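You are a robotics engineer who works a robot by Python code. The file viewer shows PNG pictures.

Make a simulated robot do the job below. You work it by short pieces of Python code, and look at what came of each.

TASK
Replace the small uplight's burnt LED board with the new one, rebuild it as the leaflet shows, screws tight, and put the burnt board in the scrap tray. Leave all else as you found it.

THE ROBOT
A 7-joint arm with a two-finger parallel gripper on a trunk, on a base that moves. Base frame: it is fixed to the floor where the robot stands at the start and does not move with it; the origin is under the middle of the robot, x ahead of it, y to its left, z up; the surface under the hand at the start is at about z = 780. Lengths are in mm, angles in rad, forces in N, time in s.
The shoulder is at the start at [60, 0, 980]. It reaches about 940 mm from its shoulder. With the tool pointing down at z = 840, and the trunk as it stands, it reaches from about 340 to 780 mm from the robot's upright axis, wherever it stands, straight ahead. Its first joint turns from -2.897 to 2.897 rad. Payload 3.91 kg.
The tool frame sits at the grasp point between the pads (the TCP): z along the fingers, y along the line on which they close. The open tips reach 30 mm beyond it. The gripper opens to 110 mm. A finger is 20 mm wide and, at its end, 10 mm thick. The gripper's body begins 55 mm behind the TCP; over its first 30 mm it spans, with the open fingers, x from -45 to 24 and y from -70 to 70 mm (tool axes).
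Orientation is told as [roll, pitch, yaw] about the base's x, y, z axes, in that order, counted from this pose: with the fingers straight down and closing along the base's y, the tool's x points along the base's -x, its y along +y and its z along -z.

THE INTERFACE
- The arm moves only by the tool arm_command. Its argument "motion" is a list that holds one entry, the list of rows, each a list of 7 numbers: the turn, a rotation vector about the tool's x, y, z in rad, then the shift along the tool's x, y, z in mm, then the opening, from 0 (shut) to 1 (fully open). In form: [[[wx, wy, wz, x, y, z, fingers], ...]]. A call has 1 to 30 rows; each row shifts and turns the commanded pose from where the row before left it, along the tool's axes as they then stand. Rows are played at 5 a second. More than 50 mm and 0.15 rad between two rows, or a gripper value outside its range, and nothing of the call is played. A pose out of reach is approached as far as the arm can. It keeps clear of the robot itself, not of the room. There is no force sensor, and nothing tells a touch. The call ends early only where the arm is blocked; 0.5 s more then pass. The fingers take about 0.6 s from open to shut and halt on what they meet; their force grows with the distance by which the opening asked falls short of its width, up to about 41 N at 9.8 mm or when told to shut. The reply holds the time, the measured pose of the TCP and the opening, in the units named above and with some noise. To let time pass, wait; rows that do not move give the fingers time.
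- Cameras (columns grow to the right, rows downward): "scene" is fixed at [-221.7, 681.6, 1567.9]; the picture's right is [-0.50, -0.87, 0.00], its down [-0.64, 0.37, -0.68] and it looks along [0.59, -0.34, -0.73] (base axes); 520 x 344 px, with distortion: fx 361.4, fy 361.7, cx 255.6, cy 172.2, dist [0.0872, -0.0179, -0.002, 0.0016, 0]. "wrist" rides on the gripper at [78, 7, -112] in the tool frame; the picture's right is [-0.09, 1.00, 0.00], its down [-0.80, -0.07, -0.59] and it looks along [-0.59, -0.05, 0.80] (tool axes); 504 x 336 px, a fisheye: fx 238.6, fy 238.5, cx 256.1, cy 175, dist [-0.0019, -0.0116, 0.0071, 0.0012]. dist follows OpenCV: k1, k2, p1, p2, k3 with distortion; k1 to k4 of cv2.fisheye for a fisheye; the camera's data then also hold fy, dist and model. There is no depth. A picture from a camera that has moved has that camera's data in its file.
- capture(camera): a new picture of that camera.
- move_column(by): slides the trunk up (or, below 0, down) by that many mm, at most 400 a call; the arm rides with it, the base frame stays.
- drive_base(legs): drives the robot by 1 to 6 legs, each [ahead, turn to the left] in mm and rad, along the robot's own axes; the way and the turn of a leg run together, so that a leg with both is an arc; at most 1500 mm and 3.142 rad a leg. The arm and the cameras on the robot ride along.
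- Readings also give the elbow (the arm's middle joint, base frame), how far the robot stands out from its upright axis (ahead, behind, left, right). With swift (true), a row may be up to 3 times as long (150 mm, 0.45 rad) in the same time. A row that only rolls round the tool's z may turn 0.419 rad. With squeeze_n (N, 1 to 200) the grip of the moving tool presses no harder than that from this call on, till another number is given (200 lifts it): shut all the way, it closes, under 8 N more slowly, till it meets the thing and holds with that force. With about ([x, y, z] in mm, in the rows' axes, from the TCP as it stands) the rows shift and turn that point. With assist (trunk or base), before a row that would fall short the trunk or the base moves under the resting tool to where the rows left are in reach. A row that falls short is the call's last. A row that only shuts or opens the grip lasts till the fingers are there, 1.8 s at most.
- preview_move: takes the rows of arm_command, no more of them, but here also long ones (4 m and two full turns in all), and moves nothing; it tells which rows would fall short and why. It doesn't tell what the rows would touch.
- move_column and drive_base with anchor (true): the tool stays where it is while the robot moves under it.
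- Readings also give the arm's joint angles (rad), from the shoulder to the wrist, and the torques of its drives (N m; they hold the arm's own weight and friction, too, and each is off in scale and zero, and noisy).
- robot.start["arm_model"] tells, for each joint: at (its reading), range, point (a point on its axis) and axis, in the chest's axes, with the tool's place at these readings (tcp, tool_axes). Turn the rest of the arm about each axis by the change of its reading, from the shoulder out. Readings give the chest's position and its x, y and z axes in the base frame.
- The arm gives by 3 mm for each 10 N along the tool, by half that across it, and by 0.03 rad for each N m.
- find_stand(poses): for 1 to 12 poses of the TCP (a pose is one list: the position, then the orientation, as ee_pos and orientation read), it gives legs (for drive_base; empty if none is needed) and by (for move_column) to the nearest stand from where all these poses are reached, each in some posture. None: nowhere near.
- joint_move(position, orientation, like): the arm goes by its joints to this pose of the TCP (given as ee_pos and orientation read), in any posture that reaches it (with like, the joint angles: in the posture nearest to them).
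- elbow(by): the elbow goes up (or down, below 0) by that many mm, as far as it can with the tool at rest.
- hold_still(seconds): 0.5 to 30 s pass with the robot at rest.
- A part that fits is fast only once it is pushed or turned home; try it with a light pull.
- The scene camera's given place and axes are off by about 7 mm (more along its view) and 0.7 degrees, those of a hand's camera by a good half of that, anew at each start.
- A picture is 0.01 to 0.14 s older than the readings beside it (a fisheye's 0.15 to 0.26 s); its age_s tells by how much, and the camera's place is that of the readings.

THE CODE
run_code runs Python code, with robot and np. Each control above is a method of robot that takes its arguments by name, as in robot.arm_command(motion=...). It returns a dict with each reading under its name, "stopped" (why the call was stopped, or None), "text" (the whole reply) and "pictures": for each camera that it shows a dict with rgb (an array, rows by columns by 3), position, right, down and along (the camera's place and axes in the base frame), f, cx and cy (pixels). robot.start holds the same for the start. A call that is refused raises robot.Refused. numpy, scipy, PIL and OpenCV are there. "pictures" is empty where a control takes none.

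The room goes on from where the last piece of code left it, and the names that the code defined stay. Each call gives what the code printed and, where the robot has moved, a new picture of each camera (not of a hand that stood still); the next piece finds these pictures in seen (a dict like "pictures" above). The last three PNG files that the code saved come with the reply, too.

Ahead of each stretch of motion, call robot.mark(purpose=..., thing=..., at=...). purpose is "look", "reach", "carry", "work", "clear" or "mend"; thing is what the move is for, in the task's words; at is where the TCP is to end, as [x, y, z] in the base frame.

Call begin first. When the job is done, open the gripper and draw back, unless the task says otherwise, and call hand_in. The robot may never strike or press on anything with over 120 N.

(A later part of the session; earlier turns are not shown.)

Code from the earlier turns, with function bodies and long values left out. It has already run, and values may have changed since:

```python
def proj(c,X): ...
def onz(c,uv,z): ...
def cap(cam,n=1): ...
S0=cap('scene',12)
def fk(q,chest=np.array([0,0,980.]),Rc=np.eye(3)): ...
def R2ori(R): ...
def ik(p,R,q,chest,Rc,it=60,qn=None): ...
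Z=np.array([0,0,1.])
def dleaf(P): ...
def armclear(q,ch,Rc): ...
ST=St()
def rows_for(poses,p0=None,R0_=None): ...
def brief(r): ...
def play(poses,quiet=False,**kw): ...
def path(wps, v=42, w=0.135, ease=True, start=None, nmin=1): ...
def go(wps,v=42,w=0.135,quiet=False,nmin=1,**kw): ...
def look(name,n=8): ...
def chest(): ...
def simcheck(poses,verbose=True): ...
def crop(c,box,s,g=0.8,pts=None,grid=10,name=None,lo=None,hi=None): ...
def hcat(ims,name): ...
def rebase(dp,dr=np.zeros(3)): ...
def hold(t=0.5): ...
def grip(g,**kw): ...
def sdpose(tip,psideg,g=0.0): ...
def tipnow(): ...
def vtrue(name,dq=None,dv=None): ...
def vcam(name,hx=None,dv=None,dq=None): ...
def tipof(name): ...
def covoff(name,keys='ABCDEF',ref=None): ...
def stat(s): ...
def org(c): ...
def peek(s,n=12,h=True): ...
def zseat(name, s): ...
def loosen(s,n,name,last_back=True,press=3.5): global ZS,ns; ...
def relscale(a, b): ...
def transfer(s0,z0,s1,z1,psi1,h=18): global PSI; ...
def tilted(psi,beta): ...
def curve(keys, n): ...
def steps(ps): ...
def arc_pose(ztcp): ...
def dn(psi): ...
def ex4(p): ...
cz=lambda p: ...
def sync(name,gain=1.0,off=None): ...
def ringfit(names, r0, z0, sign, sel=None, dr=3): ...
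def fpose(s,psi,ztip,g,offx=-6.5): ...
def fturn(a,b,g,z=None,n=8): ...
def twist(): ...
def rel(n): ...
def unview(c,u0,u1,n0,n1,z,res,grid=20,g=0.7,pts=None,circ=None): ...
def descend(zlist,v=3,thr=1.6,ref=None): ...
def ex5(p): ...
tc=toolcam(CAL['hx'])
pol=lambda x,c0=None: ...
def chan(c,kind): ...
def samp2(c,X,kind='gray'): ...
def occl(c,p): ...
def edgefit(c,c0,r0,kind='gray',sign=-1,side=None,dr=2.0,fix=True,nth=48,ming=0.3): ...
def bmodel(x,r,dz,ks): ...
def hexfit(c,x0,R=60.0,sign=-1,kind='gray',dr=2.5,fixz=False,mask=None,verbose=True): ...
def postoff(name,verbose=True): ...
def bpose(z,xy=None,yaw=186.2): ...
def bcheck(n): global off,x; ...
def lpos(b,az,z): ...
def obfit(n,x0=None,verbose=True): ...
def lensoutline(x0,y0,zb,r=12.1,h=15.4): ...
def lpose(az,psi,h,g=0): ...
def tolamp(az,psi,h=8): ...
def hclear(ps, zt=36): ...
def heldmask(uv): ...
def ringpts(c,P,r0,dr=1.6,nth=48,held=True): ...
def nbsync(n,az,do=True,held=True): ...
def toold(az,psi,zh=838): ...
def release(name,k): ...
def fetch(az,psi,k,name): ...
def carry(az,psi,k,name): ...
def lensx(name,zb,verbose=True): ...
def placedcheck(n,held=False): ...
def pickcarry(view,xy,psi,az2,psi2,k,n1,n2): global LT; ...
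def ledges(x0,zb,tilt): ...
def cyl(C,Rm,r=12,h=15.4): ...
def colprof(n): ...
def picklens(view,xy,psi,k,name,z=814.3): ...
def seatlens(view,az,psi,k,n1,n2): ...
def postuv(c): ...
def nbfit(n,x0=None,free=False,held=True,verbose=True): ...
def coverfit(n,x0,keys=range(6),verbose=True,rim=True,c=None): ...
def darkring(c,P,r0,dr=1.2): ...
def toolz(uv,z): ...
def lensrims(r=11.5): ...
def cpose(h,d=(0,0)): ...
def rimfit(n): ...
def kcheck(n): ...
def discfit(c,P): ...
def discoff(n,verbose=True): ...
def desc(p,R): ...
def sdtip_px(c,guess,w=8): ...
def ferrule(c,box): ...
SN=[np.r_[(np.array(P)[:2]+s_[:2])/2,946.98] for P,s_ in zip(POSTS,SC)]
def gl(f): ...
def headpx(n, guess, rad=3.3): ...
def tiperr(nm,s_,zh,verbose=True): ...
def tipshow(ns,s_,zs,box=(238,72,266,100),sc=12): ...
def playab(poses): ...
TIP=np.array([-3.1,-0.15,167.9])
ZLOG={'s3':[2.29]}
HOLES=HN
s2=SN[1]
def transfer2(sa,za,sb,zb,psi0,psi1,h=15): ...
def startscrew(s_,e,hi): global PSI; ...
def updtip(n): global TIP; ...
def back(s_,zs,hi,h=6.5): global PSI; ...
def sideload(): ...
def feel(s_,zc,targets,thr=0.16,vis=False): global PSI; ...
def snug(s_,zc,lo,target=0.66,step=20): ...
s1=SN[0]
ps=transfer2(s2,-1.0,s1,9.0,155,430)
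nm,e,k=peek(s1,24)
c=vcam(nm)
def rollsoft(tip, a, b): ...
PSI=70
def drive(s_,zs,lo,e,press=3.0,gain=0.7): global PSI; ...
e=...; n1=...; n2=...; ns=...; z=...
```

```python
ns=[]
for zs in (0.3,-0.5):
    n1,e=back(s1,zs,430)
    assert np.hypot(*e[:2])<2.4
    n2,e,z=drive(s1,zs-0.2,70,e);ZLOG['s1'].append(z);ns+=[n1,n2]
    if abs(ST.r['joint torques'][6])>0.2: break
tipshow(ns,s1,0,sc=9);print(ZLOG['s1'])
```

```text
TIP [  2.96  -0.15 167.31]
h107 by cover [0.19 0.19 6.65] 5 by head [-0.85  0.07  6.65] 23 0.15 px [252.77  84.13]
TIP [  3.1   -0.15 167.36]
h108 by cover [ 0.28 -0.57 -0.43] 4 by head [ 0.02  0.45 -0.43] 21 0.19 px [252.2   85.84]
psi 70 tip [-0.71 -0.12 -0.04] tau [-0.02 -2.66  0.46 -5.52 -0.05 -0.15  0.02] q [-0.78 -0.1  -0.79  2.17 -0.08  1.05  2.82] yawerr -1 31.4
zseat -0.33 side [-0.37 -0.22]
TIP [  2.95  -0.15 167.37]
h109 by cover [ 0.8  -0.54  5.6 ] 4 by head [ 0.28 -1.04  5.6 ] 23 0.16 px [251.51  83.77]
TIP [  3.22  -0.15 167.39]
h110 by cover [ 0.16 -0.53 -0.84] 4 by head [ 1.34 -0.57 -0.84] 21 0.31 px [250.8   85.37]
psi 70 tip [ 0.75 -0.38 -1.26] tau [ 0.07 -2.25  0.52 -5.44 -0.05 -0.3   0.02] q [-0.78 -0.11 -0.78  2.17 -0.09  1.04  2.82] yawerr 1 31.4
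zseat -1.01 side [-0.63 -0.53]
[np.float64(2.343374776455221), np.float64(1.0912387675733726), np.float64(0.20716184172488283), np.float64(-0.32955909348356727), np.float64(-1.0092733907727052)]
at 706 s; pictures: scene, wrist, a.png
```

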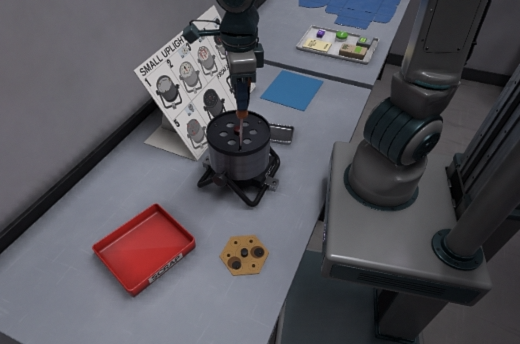

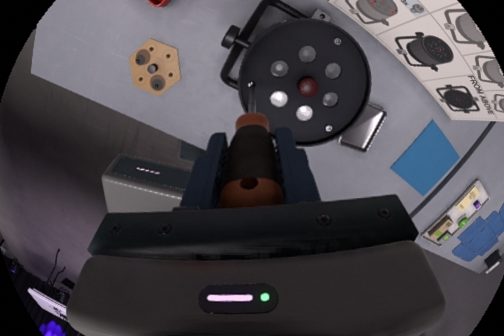

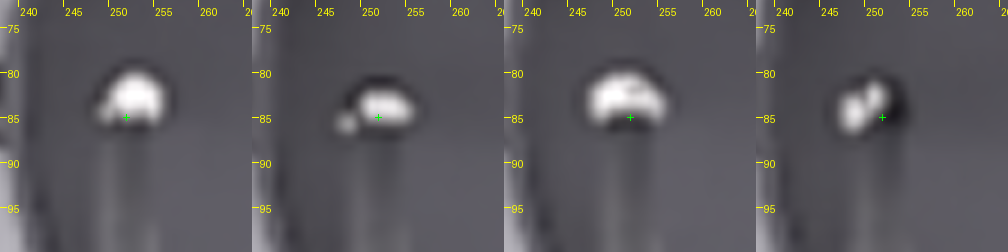

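```python
n1,e=back(s1,-1.1,340);assert np.hypot(*e[:2])<2.4
rebase((s1+e-tipnow())*np.array([0.7,0.7,0.4]));zs=-1.3;zc=zs-4.2
playab([sdpose(s1+Z*(zs+3),PSI),sdpose(s1+Z*(zs-0.3),PSI),sdpose(s1+Z*zc,PSI)])
hit=feel(s1,zc,[280,245,210,175,140,105],thr=0.2)
ok=snug(s1,zc,72) if hit else False
nm,e,k=peek(s1,16);updtip(nm);e=tiperr(nm,s1,0.3);stat(s1);print(hit,ok,'zseat %.2f'%zseat(nm,s1));tipshow([n1,nm],s1,0)
```

```text
TIP [  2.89  -0.15 167.26]
h111 by cover [-0.22  0.11  6.03] 5 by head [-0.24 -0.21  6.03] 23 0.11 px [251.85  84.17]
psi 280 tau7 0.4 yawerr 17 tip [-0.94  1.26 -1.45] side force [0.24 0.83]
psi 260.0 tau7 0.58 yawerr 20 tip [-0.7   1.47 -1.26] side force [0.87 0.77]
psi 243.75 tau7 0.79 yawerr 25 tip [ 0.16  1.85 -1.96] side force [2.03 0.84]
TIP [  4.09  -0.15 167.38]
h112 by cover [ 0.75  1.23 -1.73] 6 by head [ 0.23  0.45 -1.73] 21 0.1 px [251.94  84.39]
psi 243.75 tip [-0.09  1.01 -1.48] tau [ 1.1   4.39  1.13 -4.44  0.48  0.34  0.72] q [-1.46 -0.33 -1.28  2.16 -0.36  1.1   0.08] yawerr 24 31.4
True True zseat -1.89
at 715 s; pictures: scene, wrist, a.png
```

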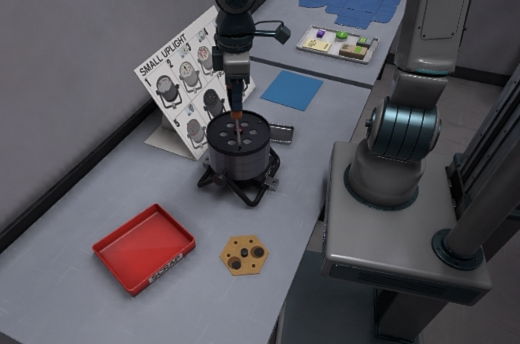

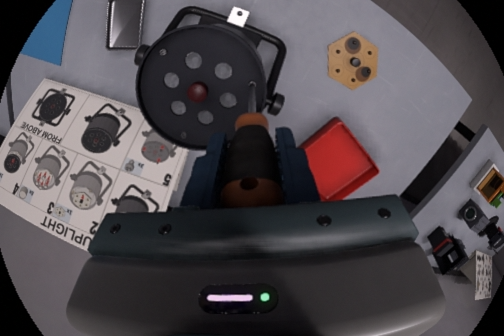

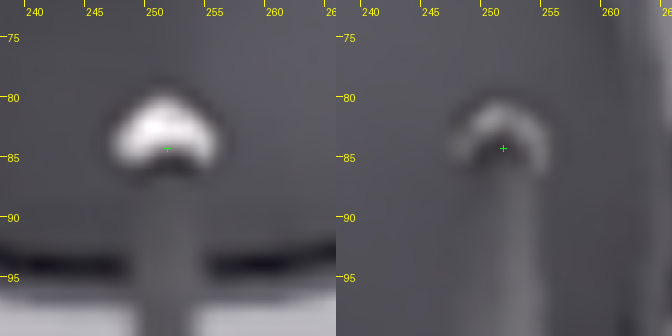

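```python
Rg=tilted(125.3,24);Gp=np.array([-5,0,15.]);Lg=np.linalg.norm(TIP-Gp);tw=np.array([340.2,895.7,780.0])
ph=tw+Z*28-Rg@TIP;print(ph,arc_pose(802)[0],tw-Rg@TIP)
psA=[sdpose(s1+Z*(-3),PSI+3),sdpose(s1+Z*2,PSI+3),sdpose(s1+Z*14,PSI)]
psB=path([(s1+[8,30,167+45],dn(225),0),([400,560,1135],tilted(165,76),0),([425,700,1010],tilted(132,45),0),(ph,Rg,0)],v=40,w=0.13,start=psA[-1])
qs=simcheck(psA+psB);steps(psA+psB);print(np.c_[np.round([p+R@TIP for p,R,g in psB]),np.round(qs[3:],2)])
r=robot.preview_move(motion=[rows_for((psA+psB)[:30])]);print(r['text'])
```

```text
[429.64 769.64 872.34] [435.01 762.01 802.  ] [429.64 769.64 844.34]
ik fail [429.64 769.64 872.34] 6.881719455228661
rows 25 arm clearance lamp/leaf [ 96. 105.] q end [-2.6  -1.47 -2.08  1.26  0.16  0.62  1.38] qmin [-2.6  -1.47 -2.22  1.26 -0.36  0.62  0.05] qmax [-1.44 -0.08 -1.26  2.15  0.16  1.31  1.68]
max turn 0.128 max shift 39.4 25
[[361.   398.   970.    -1.44  -0.31  -1.26   2.09  -0.32   1.17   0.14]
 [363.   408.   985.    -1.44  -0.26  -1.27   2.03  -0.26   1.2    0.22]
 [365.   420.   992.    -1.46  -0.19  -1.33   1.99  -0.2    1.2    0.28]
 [363.   432.   991.    -1.74  -0.08  -1.68   1.95  -0.06   1.21   0.28]
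 [361.   446.   991.    -1.93  -0.2   -1.78   1.9   -0.16   1.24   0.53]
 [360.   462.   989.    -2.06  -0.27  -1.87   1.85  -0.19   1.27   0.7 ]
 [358.   479.   987.    -2.17  -0.32  -1.94   1.8   -0.2    1.29   0.86]
 [357.   498.   985.    -2.26  -0.37  -2.     1.75  -0.21   1.3    1.  ]
 [357.   518.   982.    -2.34  -0.42  -2.05   1.7   -0.21   1.31   1.14]
 [357.   540.   979.    -2.41  -0.47  -2.1    1.65  -0.21   1.31   1.27]
 [357.   562.   975.    -2.47  -0.51  -2.15   1.59  -0.2    1.31   1.4 ]
 [353.   591.   972.    -2.5   -0.56  -2.17   1.55  -0.16   1.29   1.49]
 [348.   625.   964.    -2.52  -0.62  -2.18   1.52  -0.12   1.23   1.54]
 [345.   662.   952.    -2.54  -0.69  -2.2    1.49  -0.07   1.16   1.59]
 [343.   700.   937.    -2.56  -0.77  -2.21   1.47  -0.03   1.07   1.63]
 [343.   737.   920.    -2.58  -0.84  -2.22   1.46   0.01   0.98   1.66]
 [343.   772.   903.    -2.58  -0.92  -2.22   1.45   0.05   0.88   1.68]
 [343.   807.   885.    -2.59  -1.02  -2.2    1.44   0.09   0.78   1.66]
 [341.   837.   865.    -2.59  -1.15  -2.17   1.4    0.11   0.71   1.59]
 [340.   863.   842.    -2.59  -1.28  -2.13   1.36   0.13   0.66   1.51]
 [340.   886.   819.    -2.6   -1.42  -2.09   1.3    0.14   0.63   1.43]
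 [340.   896.   808.    -2.6   -1.47  -2.08   1.26   0.16   0.62   1.38]]
every row is in reach
at 715 s; pictures: scene, wrist
```

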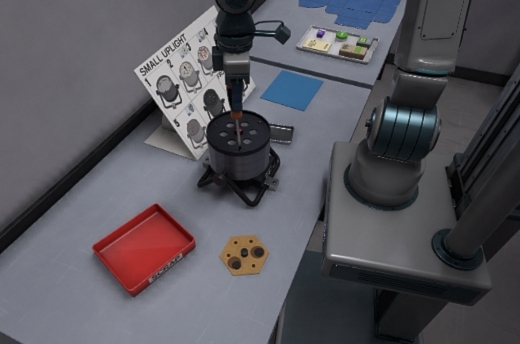

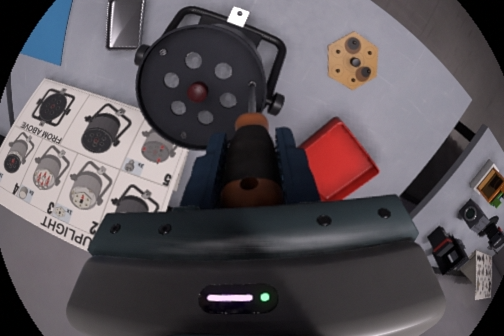

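```python
ch,Rc=chest();qa=np.array(ST.r['joint angles'])
psA=[sdpose(s1+Z*(-3),PSI+3),sdpose(s1+Z*2,PSI+3),sdpose(s1+Z*16,PSI),sdpose(s1+[2,6,40],PSI-6),sdpose(s1+[4,12,52],PSI-10)]
for p,R,g in psA: qa,_=ik(p,R,qa,ch,Rc,it=10)
print(qa)
for pj,Rj in (([415,640,1085],tilted(140,58)),):
    qb,er=ik(np.array(pj,float),Rj,np.array([0.1,0.6,0.1,1.5,0.4,1.2,1.2]),ch,Rc,it=80,qn=0.12);print(qb,er)
    for t_ in np.linspace(0,1,11):
        q=qa+(qb-qa)*t_;p,R,P_,_=fk(q,ch,Rc);print(np.round(p),np.round(p+R@TIP),armclear(q,ch,Rc),'leaf',round(dleaf(np.array([p+R@TIP,p]))))
print(R2ori(Rj),ST.r['orientation'],R2ori(ST.R))
```

```text
[-1.4  -0.28 -1.22  2.01 -0.28  1.24  0.21]
[0.09 0.55 0.12 1.49 0.55 1.16 1.33] 2.4117208837388553e-13
[ 367.  409. 1166.] [364. 405. 999.] (298, 414) leaf 265
[ 361.  428. 1188.] [ 364.  431. 1021.] (298, 431) leaf 270
[ 356.  451. 1200.] [ 362.  458. 1033.] (298, 439) leaf 273
[ 352.  477. 1203.] [ 358.  487. 1036.] (298, 440) leaf 276
[ 351.  505. 1197.] [ 353.  517. 1030.] (298, 431) leaf 278
[ 353.  533. 1183.] [ 349.  547. 1016.] (298, 415) leaf 281
[ 358.  560. 1163.] [344. 578. 997.] (298, 391) leaf 286
[ 367.  584. 1141.] [340. 608. 977.] (298, 362) leaf 294
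[ 379.  606. 1118.] [338. 638. 959.] (298, 329) leaf 302
[ 395.  625. 1099.] [338. 668. 947.] (296, 293) leaf 288
[ 415.  640. 1085.] [344. 699. 945.] (284, 256) leaf 272
[ 0.    0.56 -0.7 ] [-0.004, -0.008, 1.137] [0.   0.   1.11]
at 715 s; pictures: none, as the robot has not moved
```

```python
robot.mark(purpose='carry',thing='screwdriver',at=list(arc_pose(802)[0]))
play(psA,quiet=True)
r=robot.joint_move(position=[float(v) for v in pj],orientation=[float(v) for v in R2ori(Rj)],like=[float(v) for v in qb])
ST.p,ST.R,ST.r=np.array(pj,float),Rj,r;ST.log.append((ST.p.copy(),ST.R.copy(),{k:v for k,v in r.items() if k!='pictures'}));brief(r)
assert not r['stopped'] and np.linalg.norm(np.array(r['ee_pos'])-ST.p)<6
ps=path([([426,730,965],tilted(129,36),0),(ph,Rg,0)],v=38,w=0.12);qs=simcheck(ps);print(np.round([p+R@TIP for p,R,g in ps]))
play(ps);hold();look('r1',12);updtip('r1')
c=vcam('r1');t=sdtip_px(c,proj(tc,TIP)[0]);print(t,proj(tc,TIP),vtrue('r1')[0],tipof('r1'))
crop(c,(160,20,350,220),4,name='a.png',grid=20,g=0.7,pts=np.r_[proj(tc,TIP),proj(c,tw)])
```

```text
t 719.9 pos [ 414.   641.5 1085.2] err [-1.   1.5  0.2] rot err(mrad) [-6. -1. -1.] open 31.4 
   q [0.09 0.55 0.12 1.5  0.54 1.16 1.34] tau [ -0.43 -19.41   0.61  -7.45   0.8    0.13   0.01] chest z 1079.8 
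rows 8 arm clearance lamp/leaf [136. 130.] q end [0.25 1.21 0.42 1.28 1.09 0.87 0.87] qmin [0.1  0.59 0.14 1.28 0.6  0.87 0.87] qmax [0.25 1.21 0.42 1.49 1.09 1.13 1.31]
[[343. 719. 936.]
 [341. 755. 918.]
 [340. 788. 900.]
 [339. 819. 882.]
 [339. 846. 862.]
 [339. 868. 841.]
 [340. 888. 818.]
 [340. 896. 808.]]
t 721.8 pos [427.9 770.9 871.1] err [-1.74  1.26 -1.24] rot err(mrad) [-3. -1. -4.] open 31.4 
   q [0.24 1.21 0.42 1.27 1.1  0.87 0.87] tau [  0.74 -25.82   4.65  -5.65   0.92   0.8   -0.03] chest z 1079.8 
TIP [  4.27  -0.15 167.28]
[251.77  83.59] [[251.97  84.23]] [427.68 770.17 871.22] [338.63 896.19 806.49]
at 722 s; pictures: scene, wrist, a.png
```

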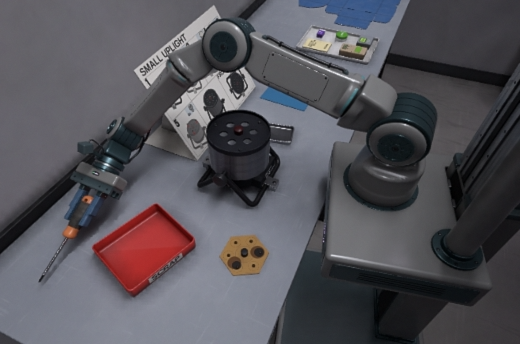

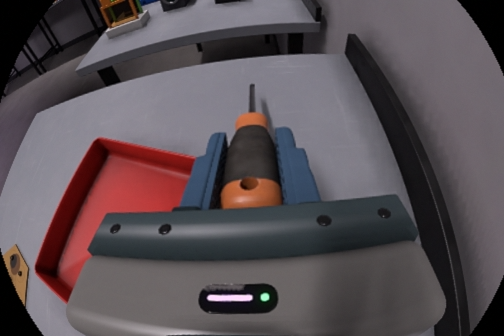

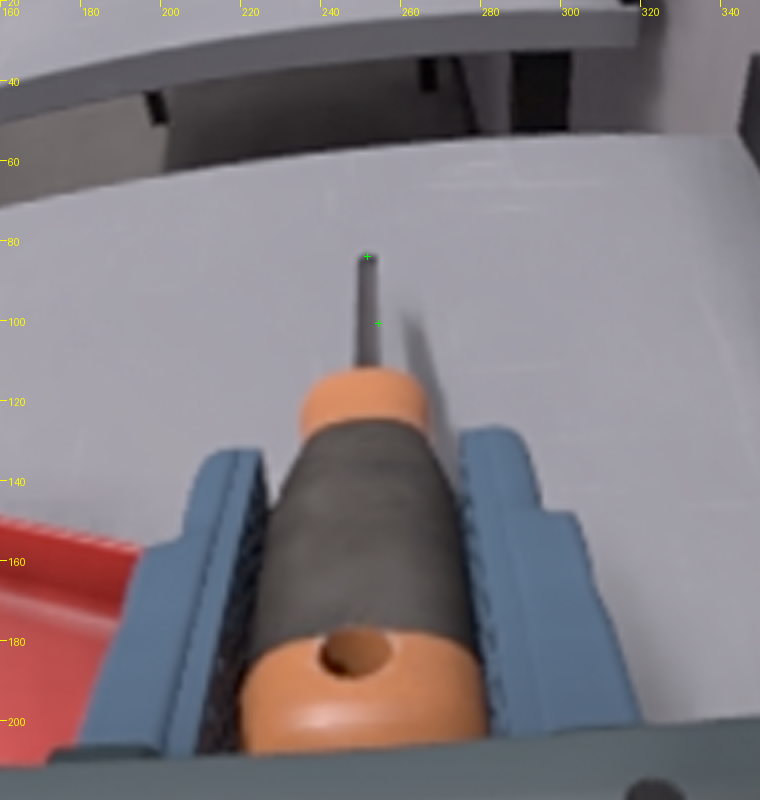

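```python
sync('r1',gain=0.7)
play([(tw+Z*z-Rg@TIP,Rg,0) for z in (20,9,2,0)],quiet=True)
ps=[arc_pose(z) for z in (842,836,828,820,812,806,803.2,802.3)];steps(ps)
play(ps,squeeze_n=20);hold();look('r2',12);print(vtrue('r2')[0],ST.r['joint torques'])
hcat([crop(vcam(n),(190,20,310,220),4,grid=20,g=0.7) for n in ('q3','r2')],'a.png')
```

```text
max turn 0.0 max shift 8.3 8
t 725.4 pos [437.5 761.9 804.7] err [ 2.51 -0.13  2.4 ] rot err(mrad) [ 5.  6. -2.] open 31.6 
   q [0.25 1.36 0.41 1.18 1.09 0.89 0.8 ] tau [ -0.2  -24.56   3.4   -4.85   0.29   0.28   0.05] chest z 1079.8 
[437.23 761.24 804.15] [-0.36, -24.25, 3.65, -4.97, 0.43, 0.46, 0.01]
at 726 s; pictures: scene, wrist, a.png
```

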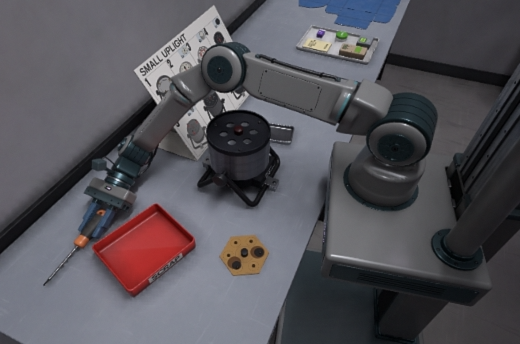

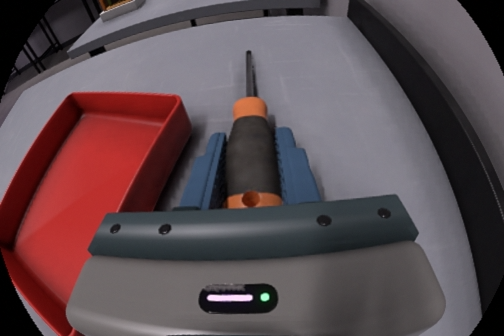

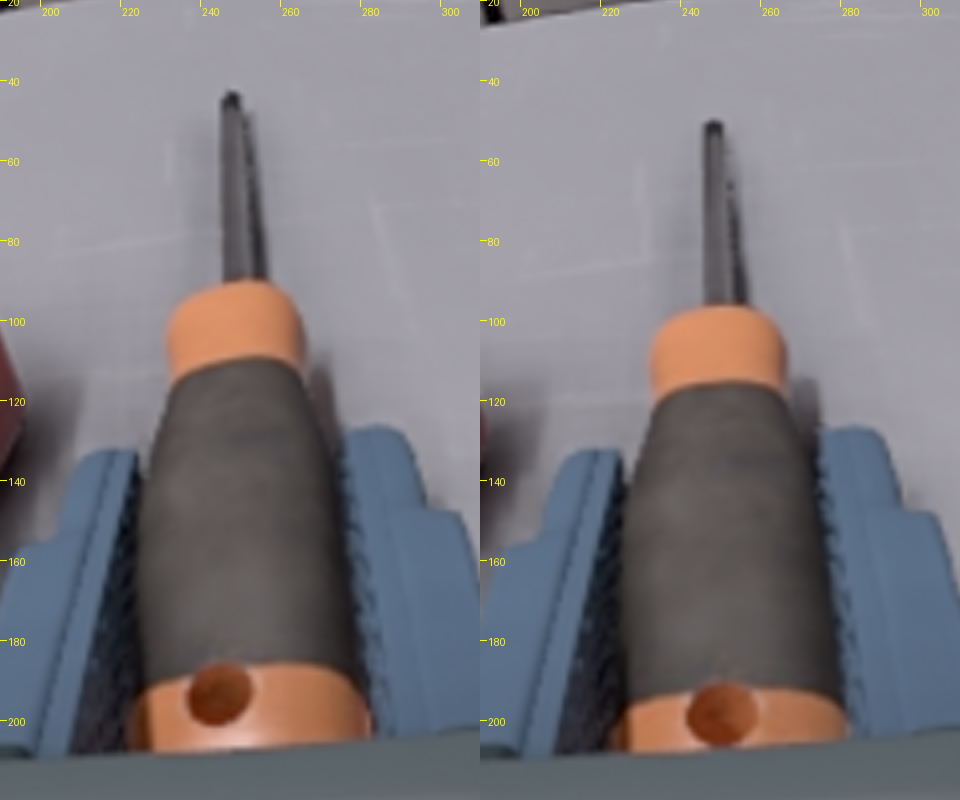

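```python
robot.mark(purpose='clear',thing='screwdriver',at=[441,755,850])
p0=ST.p.copy()
play([(p0+[0,0,-1.5],Rg,0),(p0+[0,0,-2.5],Rg,0),(p0+[0,0,-2.5],Rg,0.33),(p0+[0,0,-2.5],Rg,0.39),(p0+[0,0,-2.5],Rg,0.46)],quiet=True)
play([(p0+[0.5,-0.7,6],Rg,0.48),(p0+[2.5,-3.5,28],Rg,0.48),(p0+[4,-6,48],Rg,0.48)],quiet=True);hold();look('r3',8);c=vcam('r3')
g=proj(c,[340,896,783])[0];f0=proj(c,[405,803,797])[0];t=sdtip_px(c,g);f_,ar=ferrule(c,(int(f0[0])-22,int(f0[1])-18,int(f0[0])+23,int(f0[1])+18));print(onz(c,t,783),onz(c,f_,797))
ps=path([([400,700,915],tilted(130,42),0.42),([280,560,930],tilted(143,74),0.33),([189.3,477.8,848],dn(150),0.29)],v=40,w=0.13)
qs=simcheck(ps);steps(ps);print(np.round([p+R@[0,0,30] for p,R,g in ps]))
```

```text
[336.04 896.23 783.  ] [404.04 803.51 797.  ]
rows 13 arm clearance lamp/leaf [134. 121.] q end [-0.65  0.53 -0.13  2.41  0.31  0.21  1.62] qmin [-0.65  0.42 -0.13  1.34  0.31  0.21  0.86] qmax [0.26 1.16 0.39 2.41 1.06 0.86 1.62]
max turn 0.12 max shift 37.0 13
[[417. 768. 853.]
 [404. 746. 878.]
 [389. 722. 894.]
 [371. 695. 897.]
 [349. 664. 900.]
 [327. 634. 901.]
 [304. 604. 902.]
 [281. 575. 901.]
 [258. 547. 897.]
 [236. 523. 880.]
 [216. 503. 857.]
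 [197. 485. 830.]
 [189. 478. 818.]]
at 729 s; pictures: scene, wrist
```

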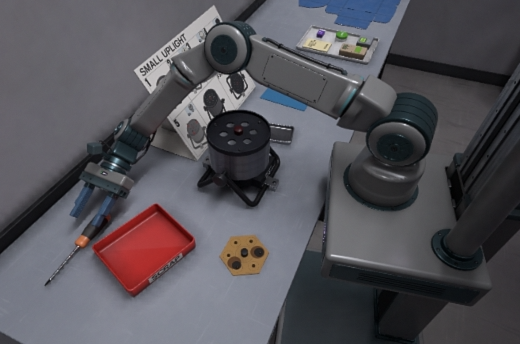

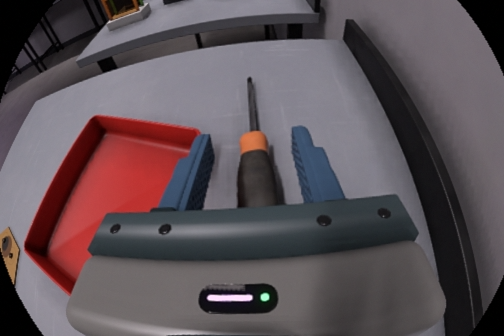

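```python
robot.mark(purpose='reach',thing='burnt LED board',at=[189.3,477.8,814.5])
play(ps);hold();look('u1');x=obfit('u1');print(vtrue('u1')[0])
c=vcam('u1');crop(c,(140,30,380,220),4,name='a.png',grid=20,g=0.8,pts=proj(c,np.r_[bmodel(x,60,0,range(6)),bmodel(x,0,13.1,[0])]))
```

```text
t 732.1 pos [190.  476.6 847.7] err [ 0.7 -1.2 -0.3] rot err(mrad) [7. 0. 2.] open 31.9 
   q [-0.65  0.54 -0.13  2.41  0.34  0.2   1.58] tau [  0.62 -14.34  -0.4   -3.04   0.08   0.09  -0.05] chest z 1079.8 
hex [189.15 477.45 780.84   5.93] n [ 7 15 15 15  3 11] rms 0.13
[189.33 476.98 847.88]
at 733 s; pictures: scene, wrist, a.png
```

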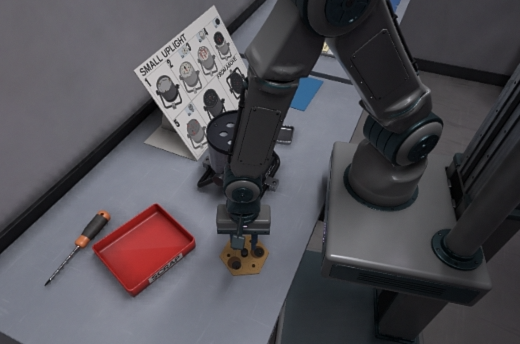

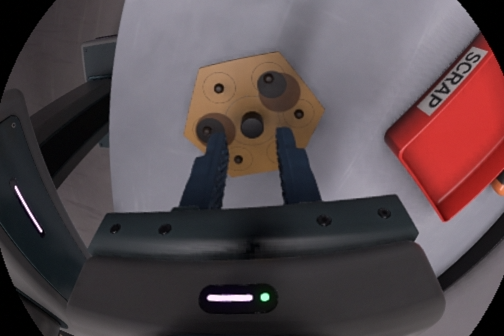

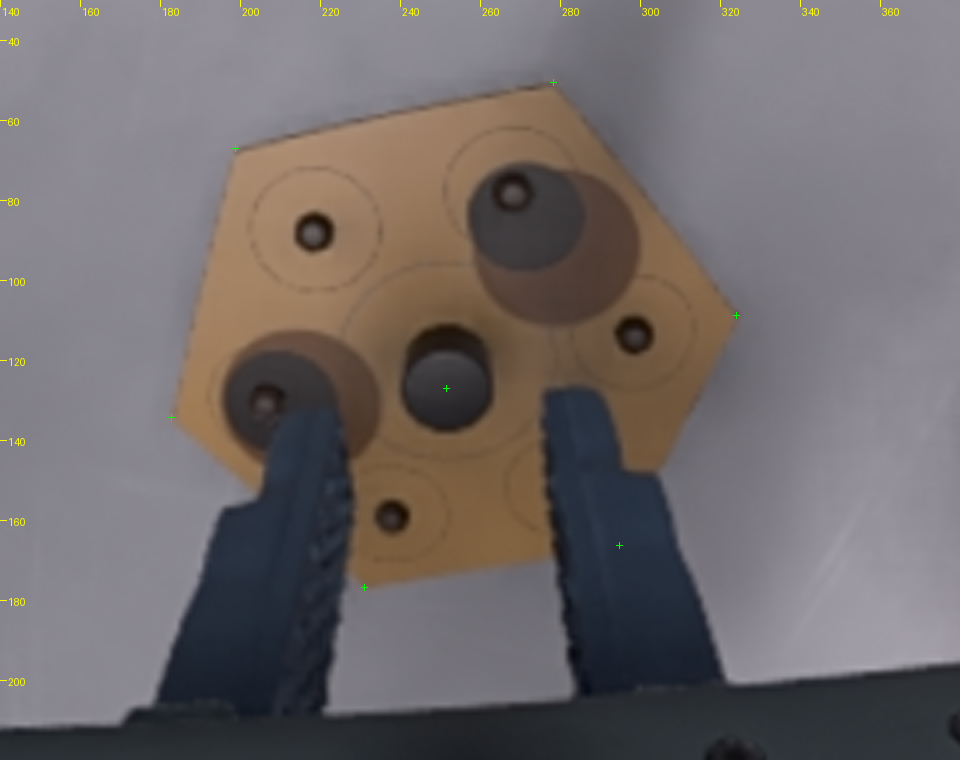

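```python
sync('u1',gain=0.8)
go([([189.15,477.45,828],dn(150),0.27),([189.15,477.45,814.3],dn(150),0.27)],v=18,quiet=True)
grip(0.0,squeeze_n=200);hold();look('u2');x=obfit('u2');p,R=vtrue('u2');BT=R.T@(x[:3]-p);print(BT)
assert 14<ST.r['opening']<18
robot.mark(purpose='carry',thing='burnt LED board',at=[313.5,676.5,817])
p0=ST.p.copy()
ps=path([(p0+[0,0,30],None,0),([215,520,880],dn(147),0),([295,648,885],dn(137),0),([313.5,676.5,850],dn(135),0),([313.5,676.5,828],dn(135),0)],v=36)
qs=simcheck(ps);print(np.round([p_+[0,0,-37] for p_,R_,g_ in ps]))
play(ps);hold();look('u3');print(vtrue('u3')[0])
crop(vcam('u3'),(60,0,450,230),2.6,name='a.png',grid=20,g=0.8)
```

```text
t 734.1 pos [189.8 479.5 814.1] err [ 0.65  2.05 -0.2 ] rot err(mrad) [-1.  2.  1.] open 16.7 
   q [-0.59  0.64 -0.07  2.39  0.36  0.12  1.55] tau [ -0.67 -14.56  -0.52  -2.08   0.     0.19   0.03] chest z 1079.8 
hex [189.27 478.86 780.76   6.05] n [11 15 15 15  5  5] rms 0.1
[ 0.03 -0.02 33.75]
rows 10 arm clearance lamp/leaf [175. 347.] q end [-0.58  0.91 -0.29  1.62  0.37  0.67  1.74] qmin [-0.7   0.5  -0.32  1.62  0.32  0.17  1.57] qmax [-0.58  0.91 -0.11  2.41  0.37  0.72  1.75]
[[189. 477. 797.]
 [196. 489. 827.]
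 [213. 516. 842.]
 [231. 547. 845.]
 [250. 577. 847.]
 [269. 607. 847.]
 [288. 637. 848.]
 [306. 664. 838.]
 [314. 676. 807.]
 [314. 676. 791.]]
t 737.8 pos [314.9 674.9 828.4] err [ 1.4 -1.6  0.4] rot err(mrad) [-1. -0.  3.] open 16.7 
   q [-0.58  0.91 -0.29  1.62  0.38  0.67  1.73] tau [  0.33 -22.14  -2.37  -5.45   0.05   0.1   -0.01] chest z 1079.8 
[314.52 675.59 828.3 ]
at 738 s; pictures: scene, wrist, a.png
```

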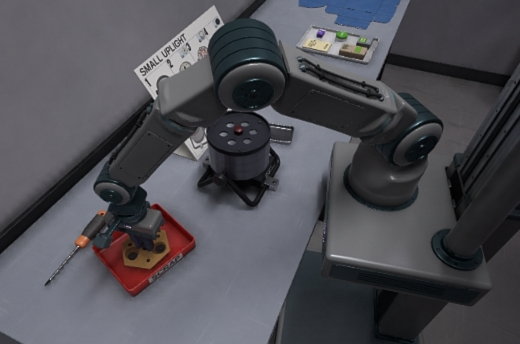

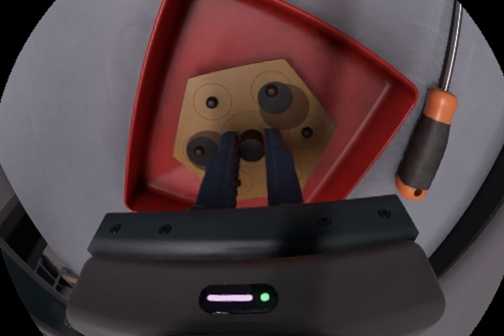

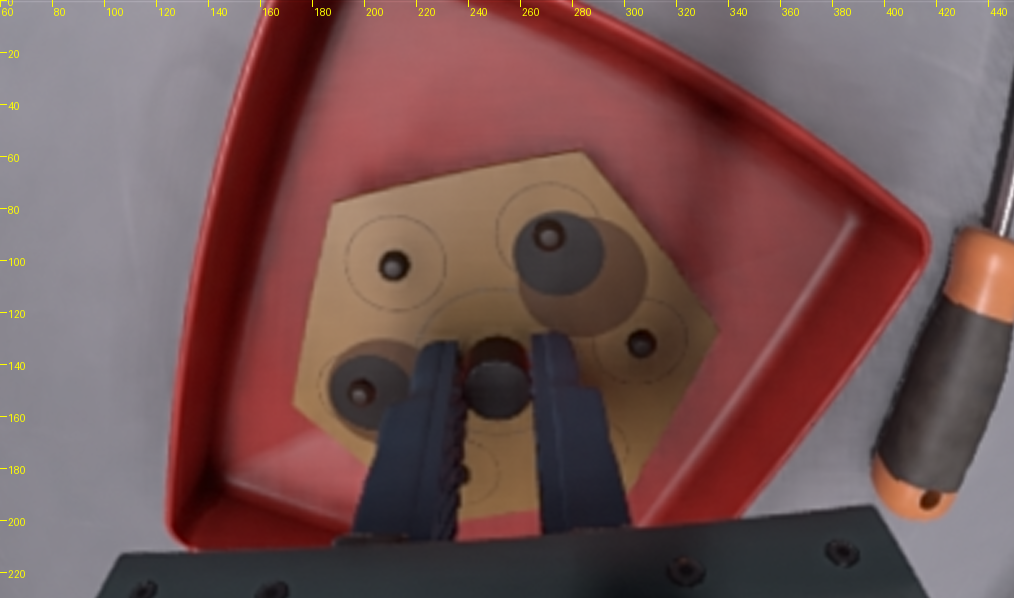

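```python
print(descend([820,817,814.8],v=4,thr=1.8))
hold();look('u4');brief(ST.r);x=obfit('u4',np.r_[vtrue('u4')[0][:2],vtrue('u4')[0][2]-33.7,-9]);print(vtrue('u4')[0])
```

```text
z cmd 820.0 got 820.8 give 0.5 dtau [ 0.12 -0.16  0.08] rot [-1. -0.  3.]
z cmd 817.0 got 818.6 give 1.3 dtau [1.37 0.51 0.07] rot [-1. -0.  3.]
z cmd 814.8 got 818.6 give 3.5 dtau [4.71 2.29 0.06] rot [1. 0. 3.]
True
t 740.8 pos [314.5 677.6 818.6] err [1.  1.1 3.8] rot err(mrad) [1. 0. 3.] open 16.7 
   q [-0.57  0.93 -0.29  1.61  0.38  0.66  1.73] tau [  0.64 -18.56  -1.88  -3.26  -0.1    0.1    0.03] chest z 1079.8 
hex [314.02 677.39 786.75  -8.98] n [11 15 15 10  2  2] rms 0.63
[314.76 676.89 818.64]
at 741 s; pictures: scene, wrist
```

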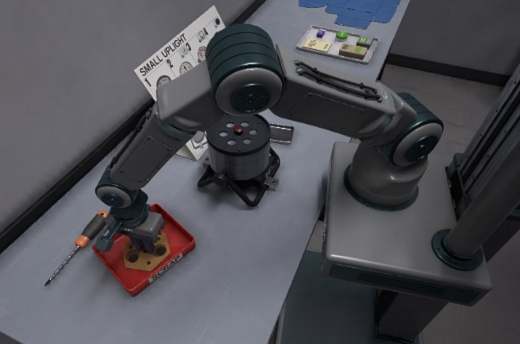

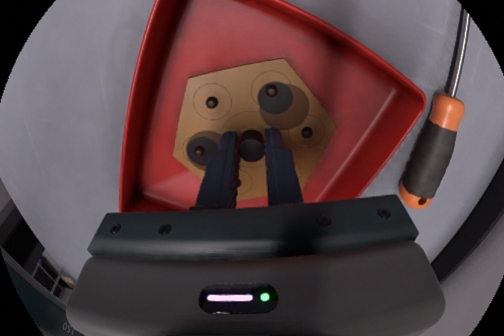

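```python
p0=ST.p.copy();pe=np.array([375,490,1110.])
robot.mark(purpose='clear',thing='burnt LED board',at=list(pe))
ps0=[(p0+[0,0,3.2],ST.R,0),(p0+[0,0,3.6],ST.R,0.34)]
ps=path([(p0+[0,0,50],None,0.4),([335,610,1010],dn(158),0.8),(pe,dn(195),1.0)],v=42,start=ps0[-1]);simcheck(ps)
play(ps0+ps);hold(1.0);look('z1',24)
crop(vcam('z1'),(0,0,504,230),2.1,name='a.png',grid=50,g=0.6)
s=cap('scene',24);crop(s,(20,60,340,320),3.3,name='b.png',grid=20,g=0.8)
```

```text
rows 11 arm clearance lamp/leaf [249. 349.] q end [-0.34  0.15 -0.28  1.92  0.05  1.07  0.64] qmin [-0.6   0.15 -0.32  1.62  0.05  0.69  0.64] qmax [-0.34  0.88 -0.28  1.92  0.37  1.07  1.74]
t 744.8 pos [ 375.1  490.1 1108.4] err [ 0.1  0.1 -1.6] rot err(mrad) [-1. -7.  1.] open 107.6 
   q [-0.32  0.15 -0.25  1.93  0.04  1.06  0.64] tau [ -0.35 -11.37  -0.57  -7.48   0.03   0.     0.04] chest z 1079.7
at 746 s; pictures: scene, wrist, a.png, b.png
```

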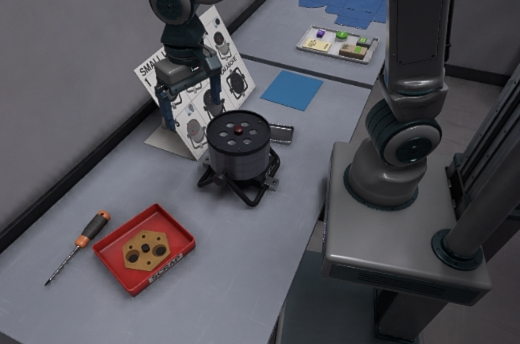

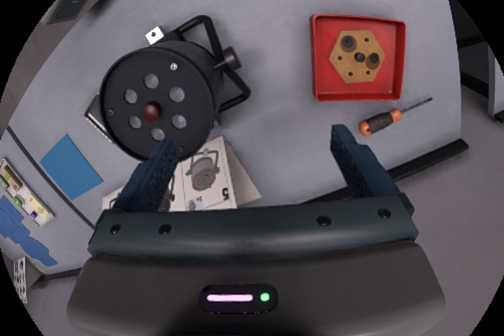

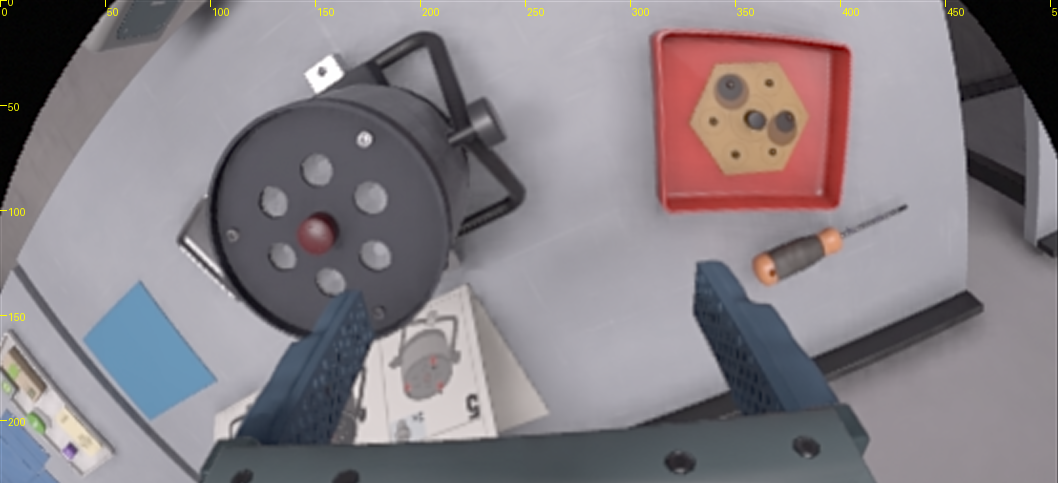

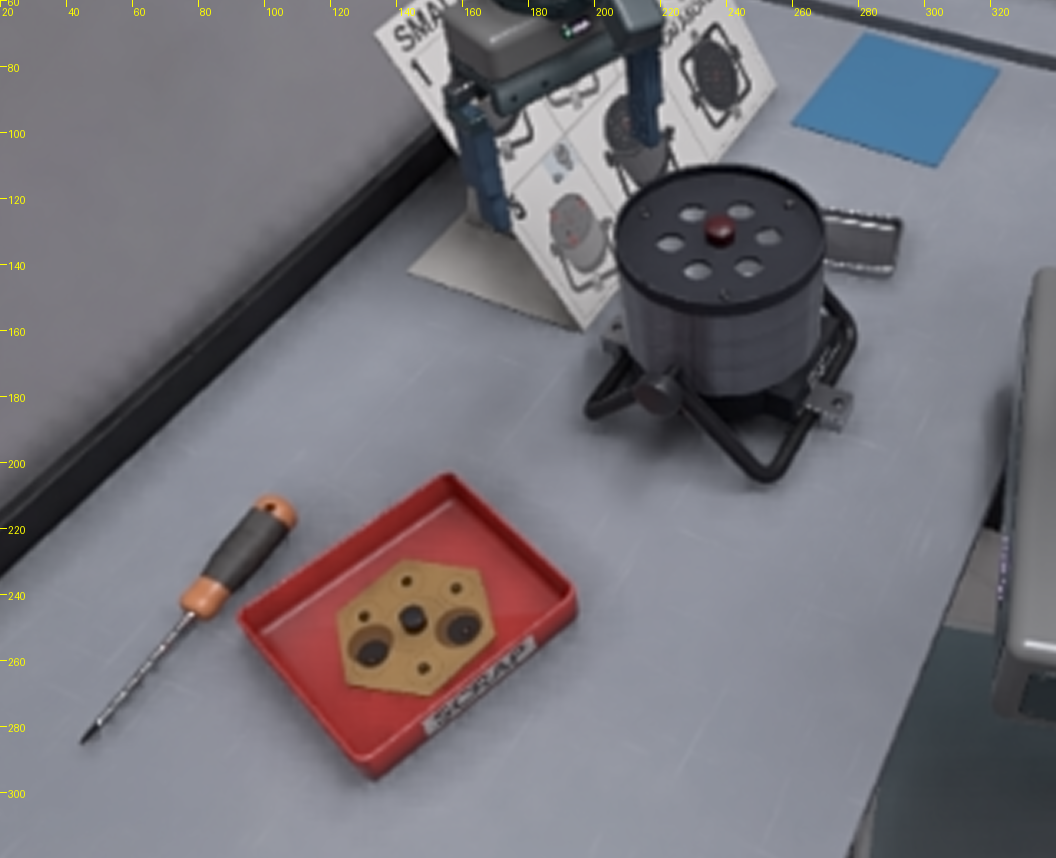

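```python
st0=dict(robot.start['pictures']['scene']) if 'pictures' in robot.start else S0
hcat([crop(c_,(20,10,400,320),1.7,grid=0,g=0.8) for c_ in (S0,s)],'a.png')
hcat([crop(c_,(195,100,300,190),6,grid=0,g=0.55) for c_ in (S0,s)],'b.png')
c=vcam('z1');o_,k=covoff('z1');print(o_,k)
P=[s_+np.r_[o_,h_] for s_ in SN for h_ in (0,4)]
crop(c,(95,45,220,170),8,name='c.png',grid=0,g=0.55,pts=proj(c,P))
```

```text
[-0.31  0.43] 6
at 746 s; pictures: a.png, b.png, c.png
```

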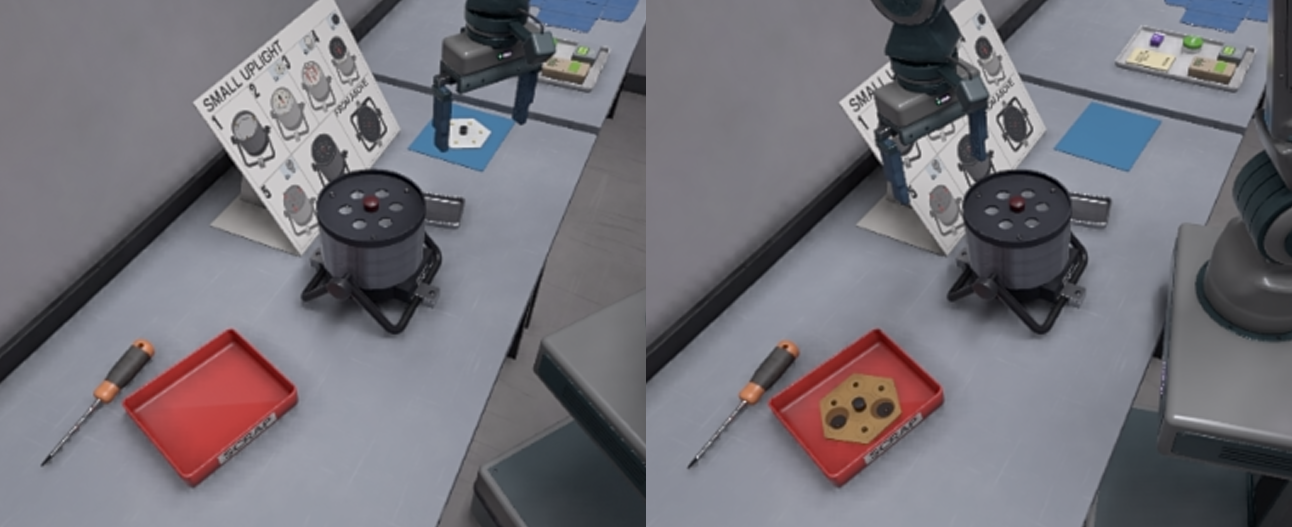

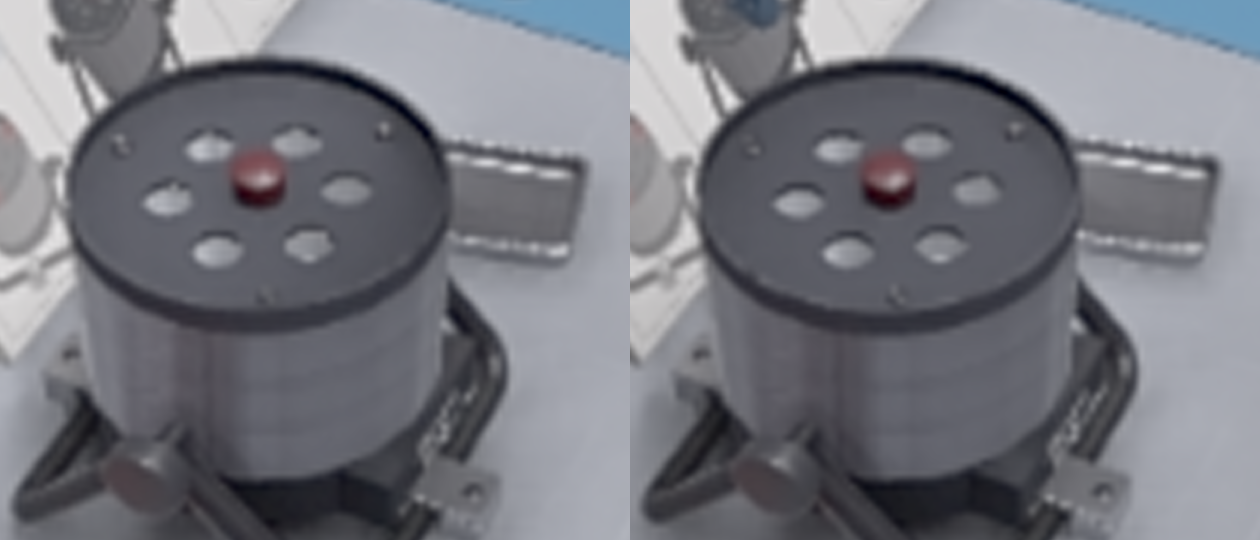

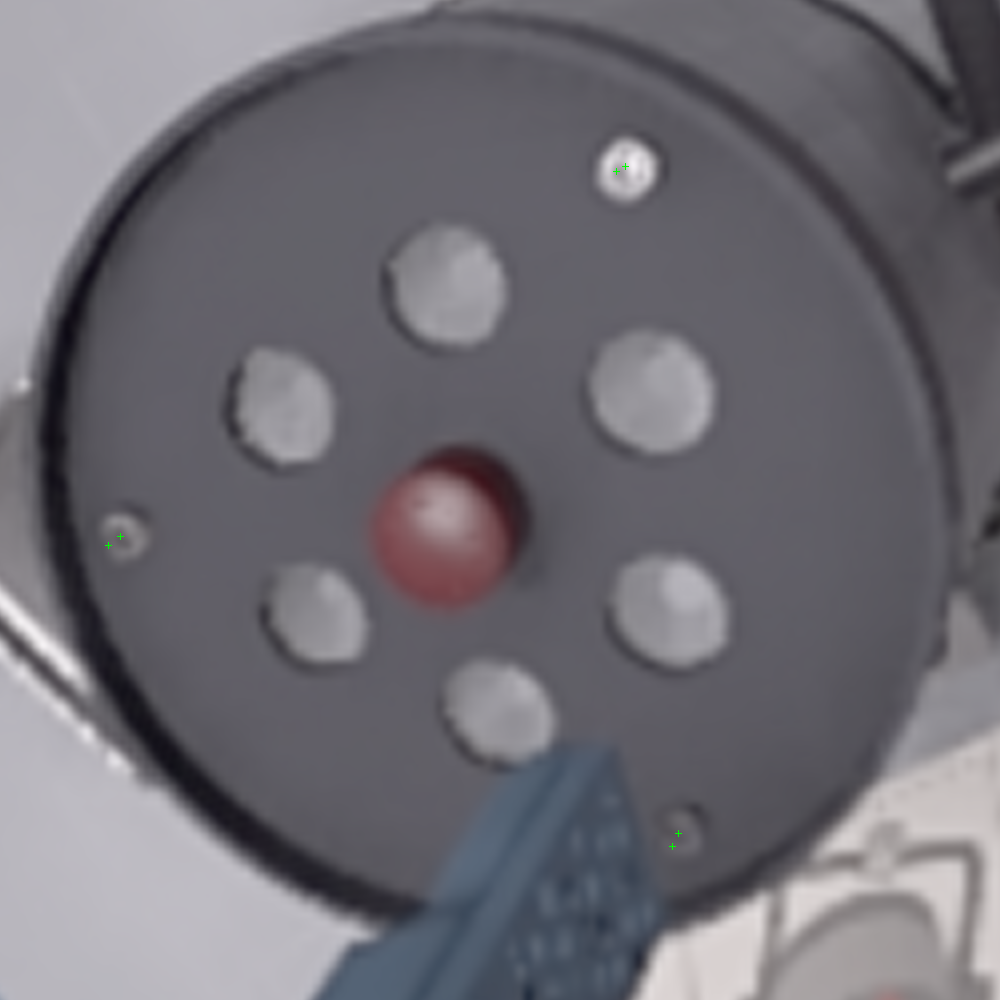

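Request:
hand_in()

```text
Handed in.
```

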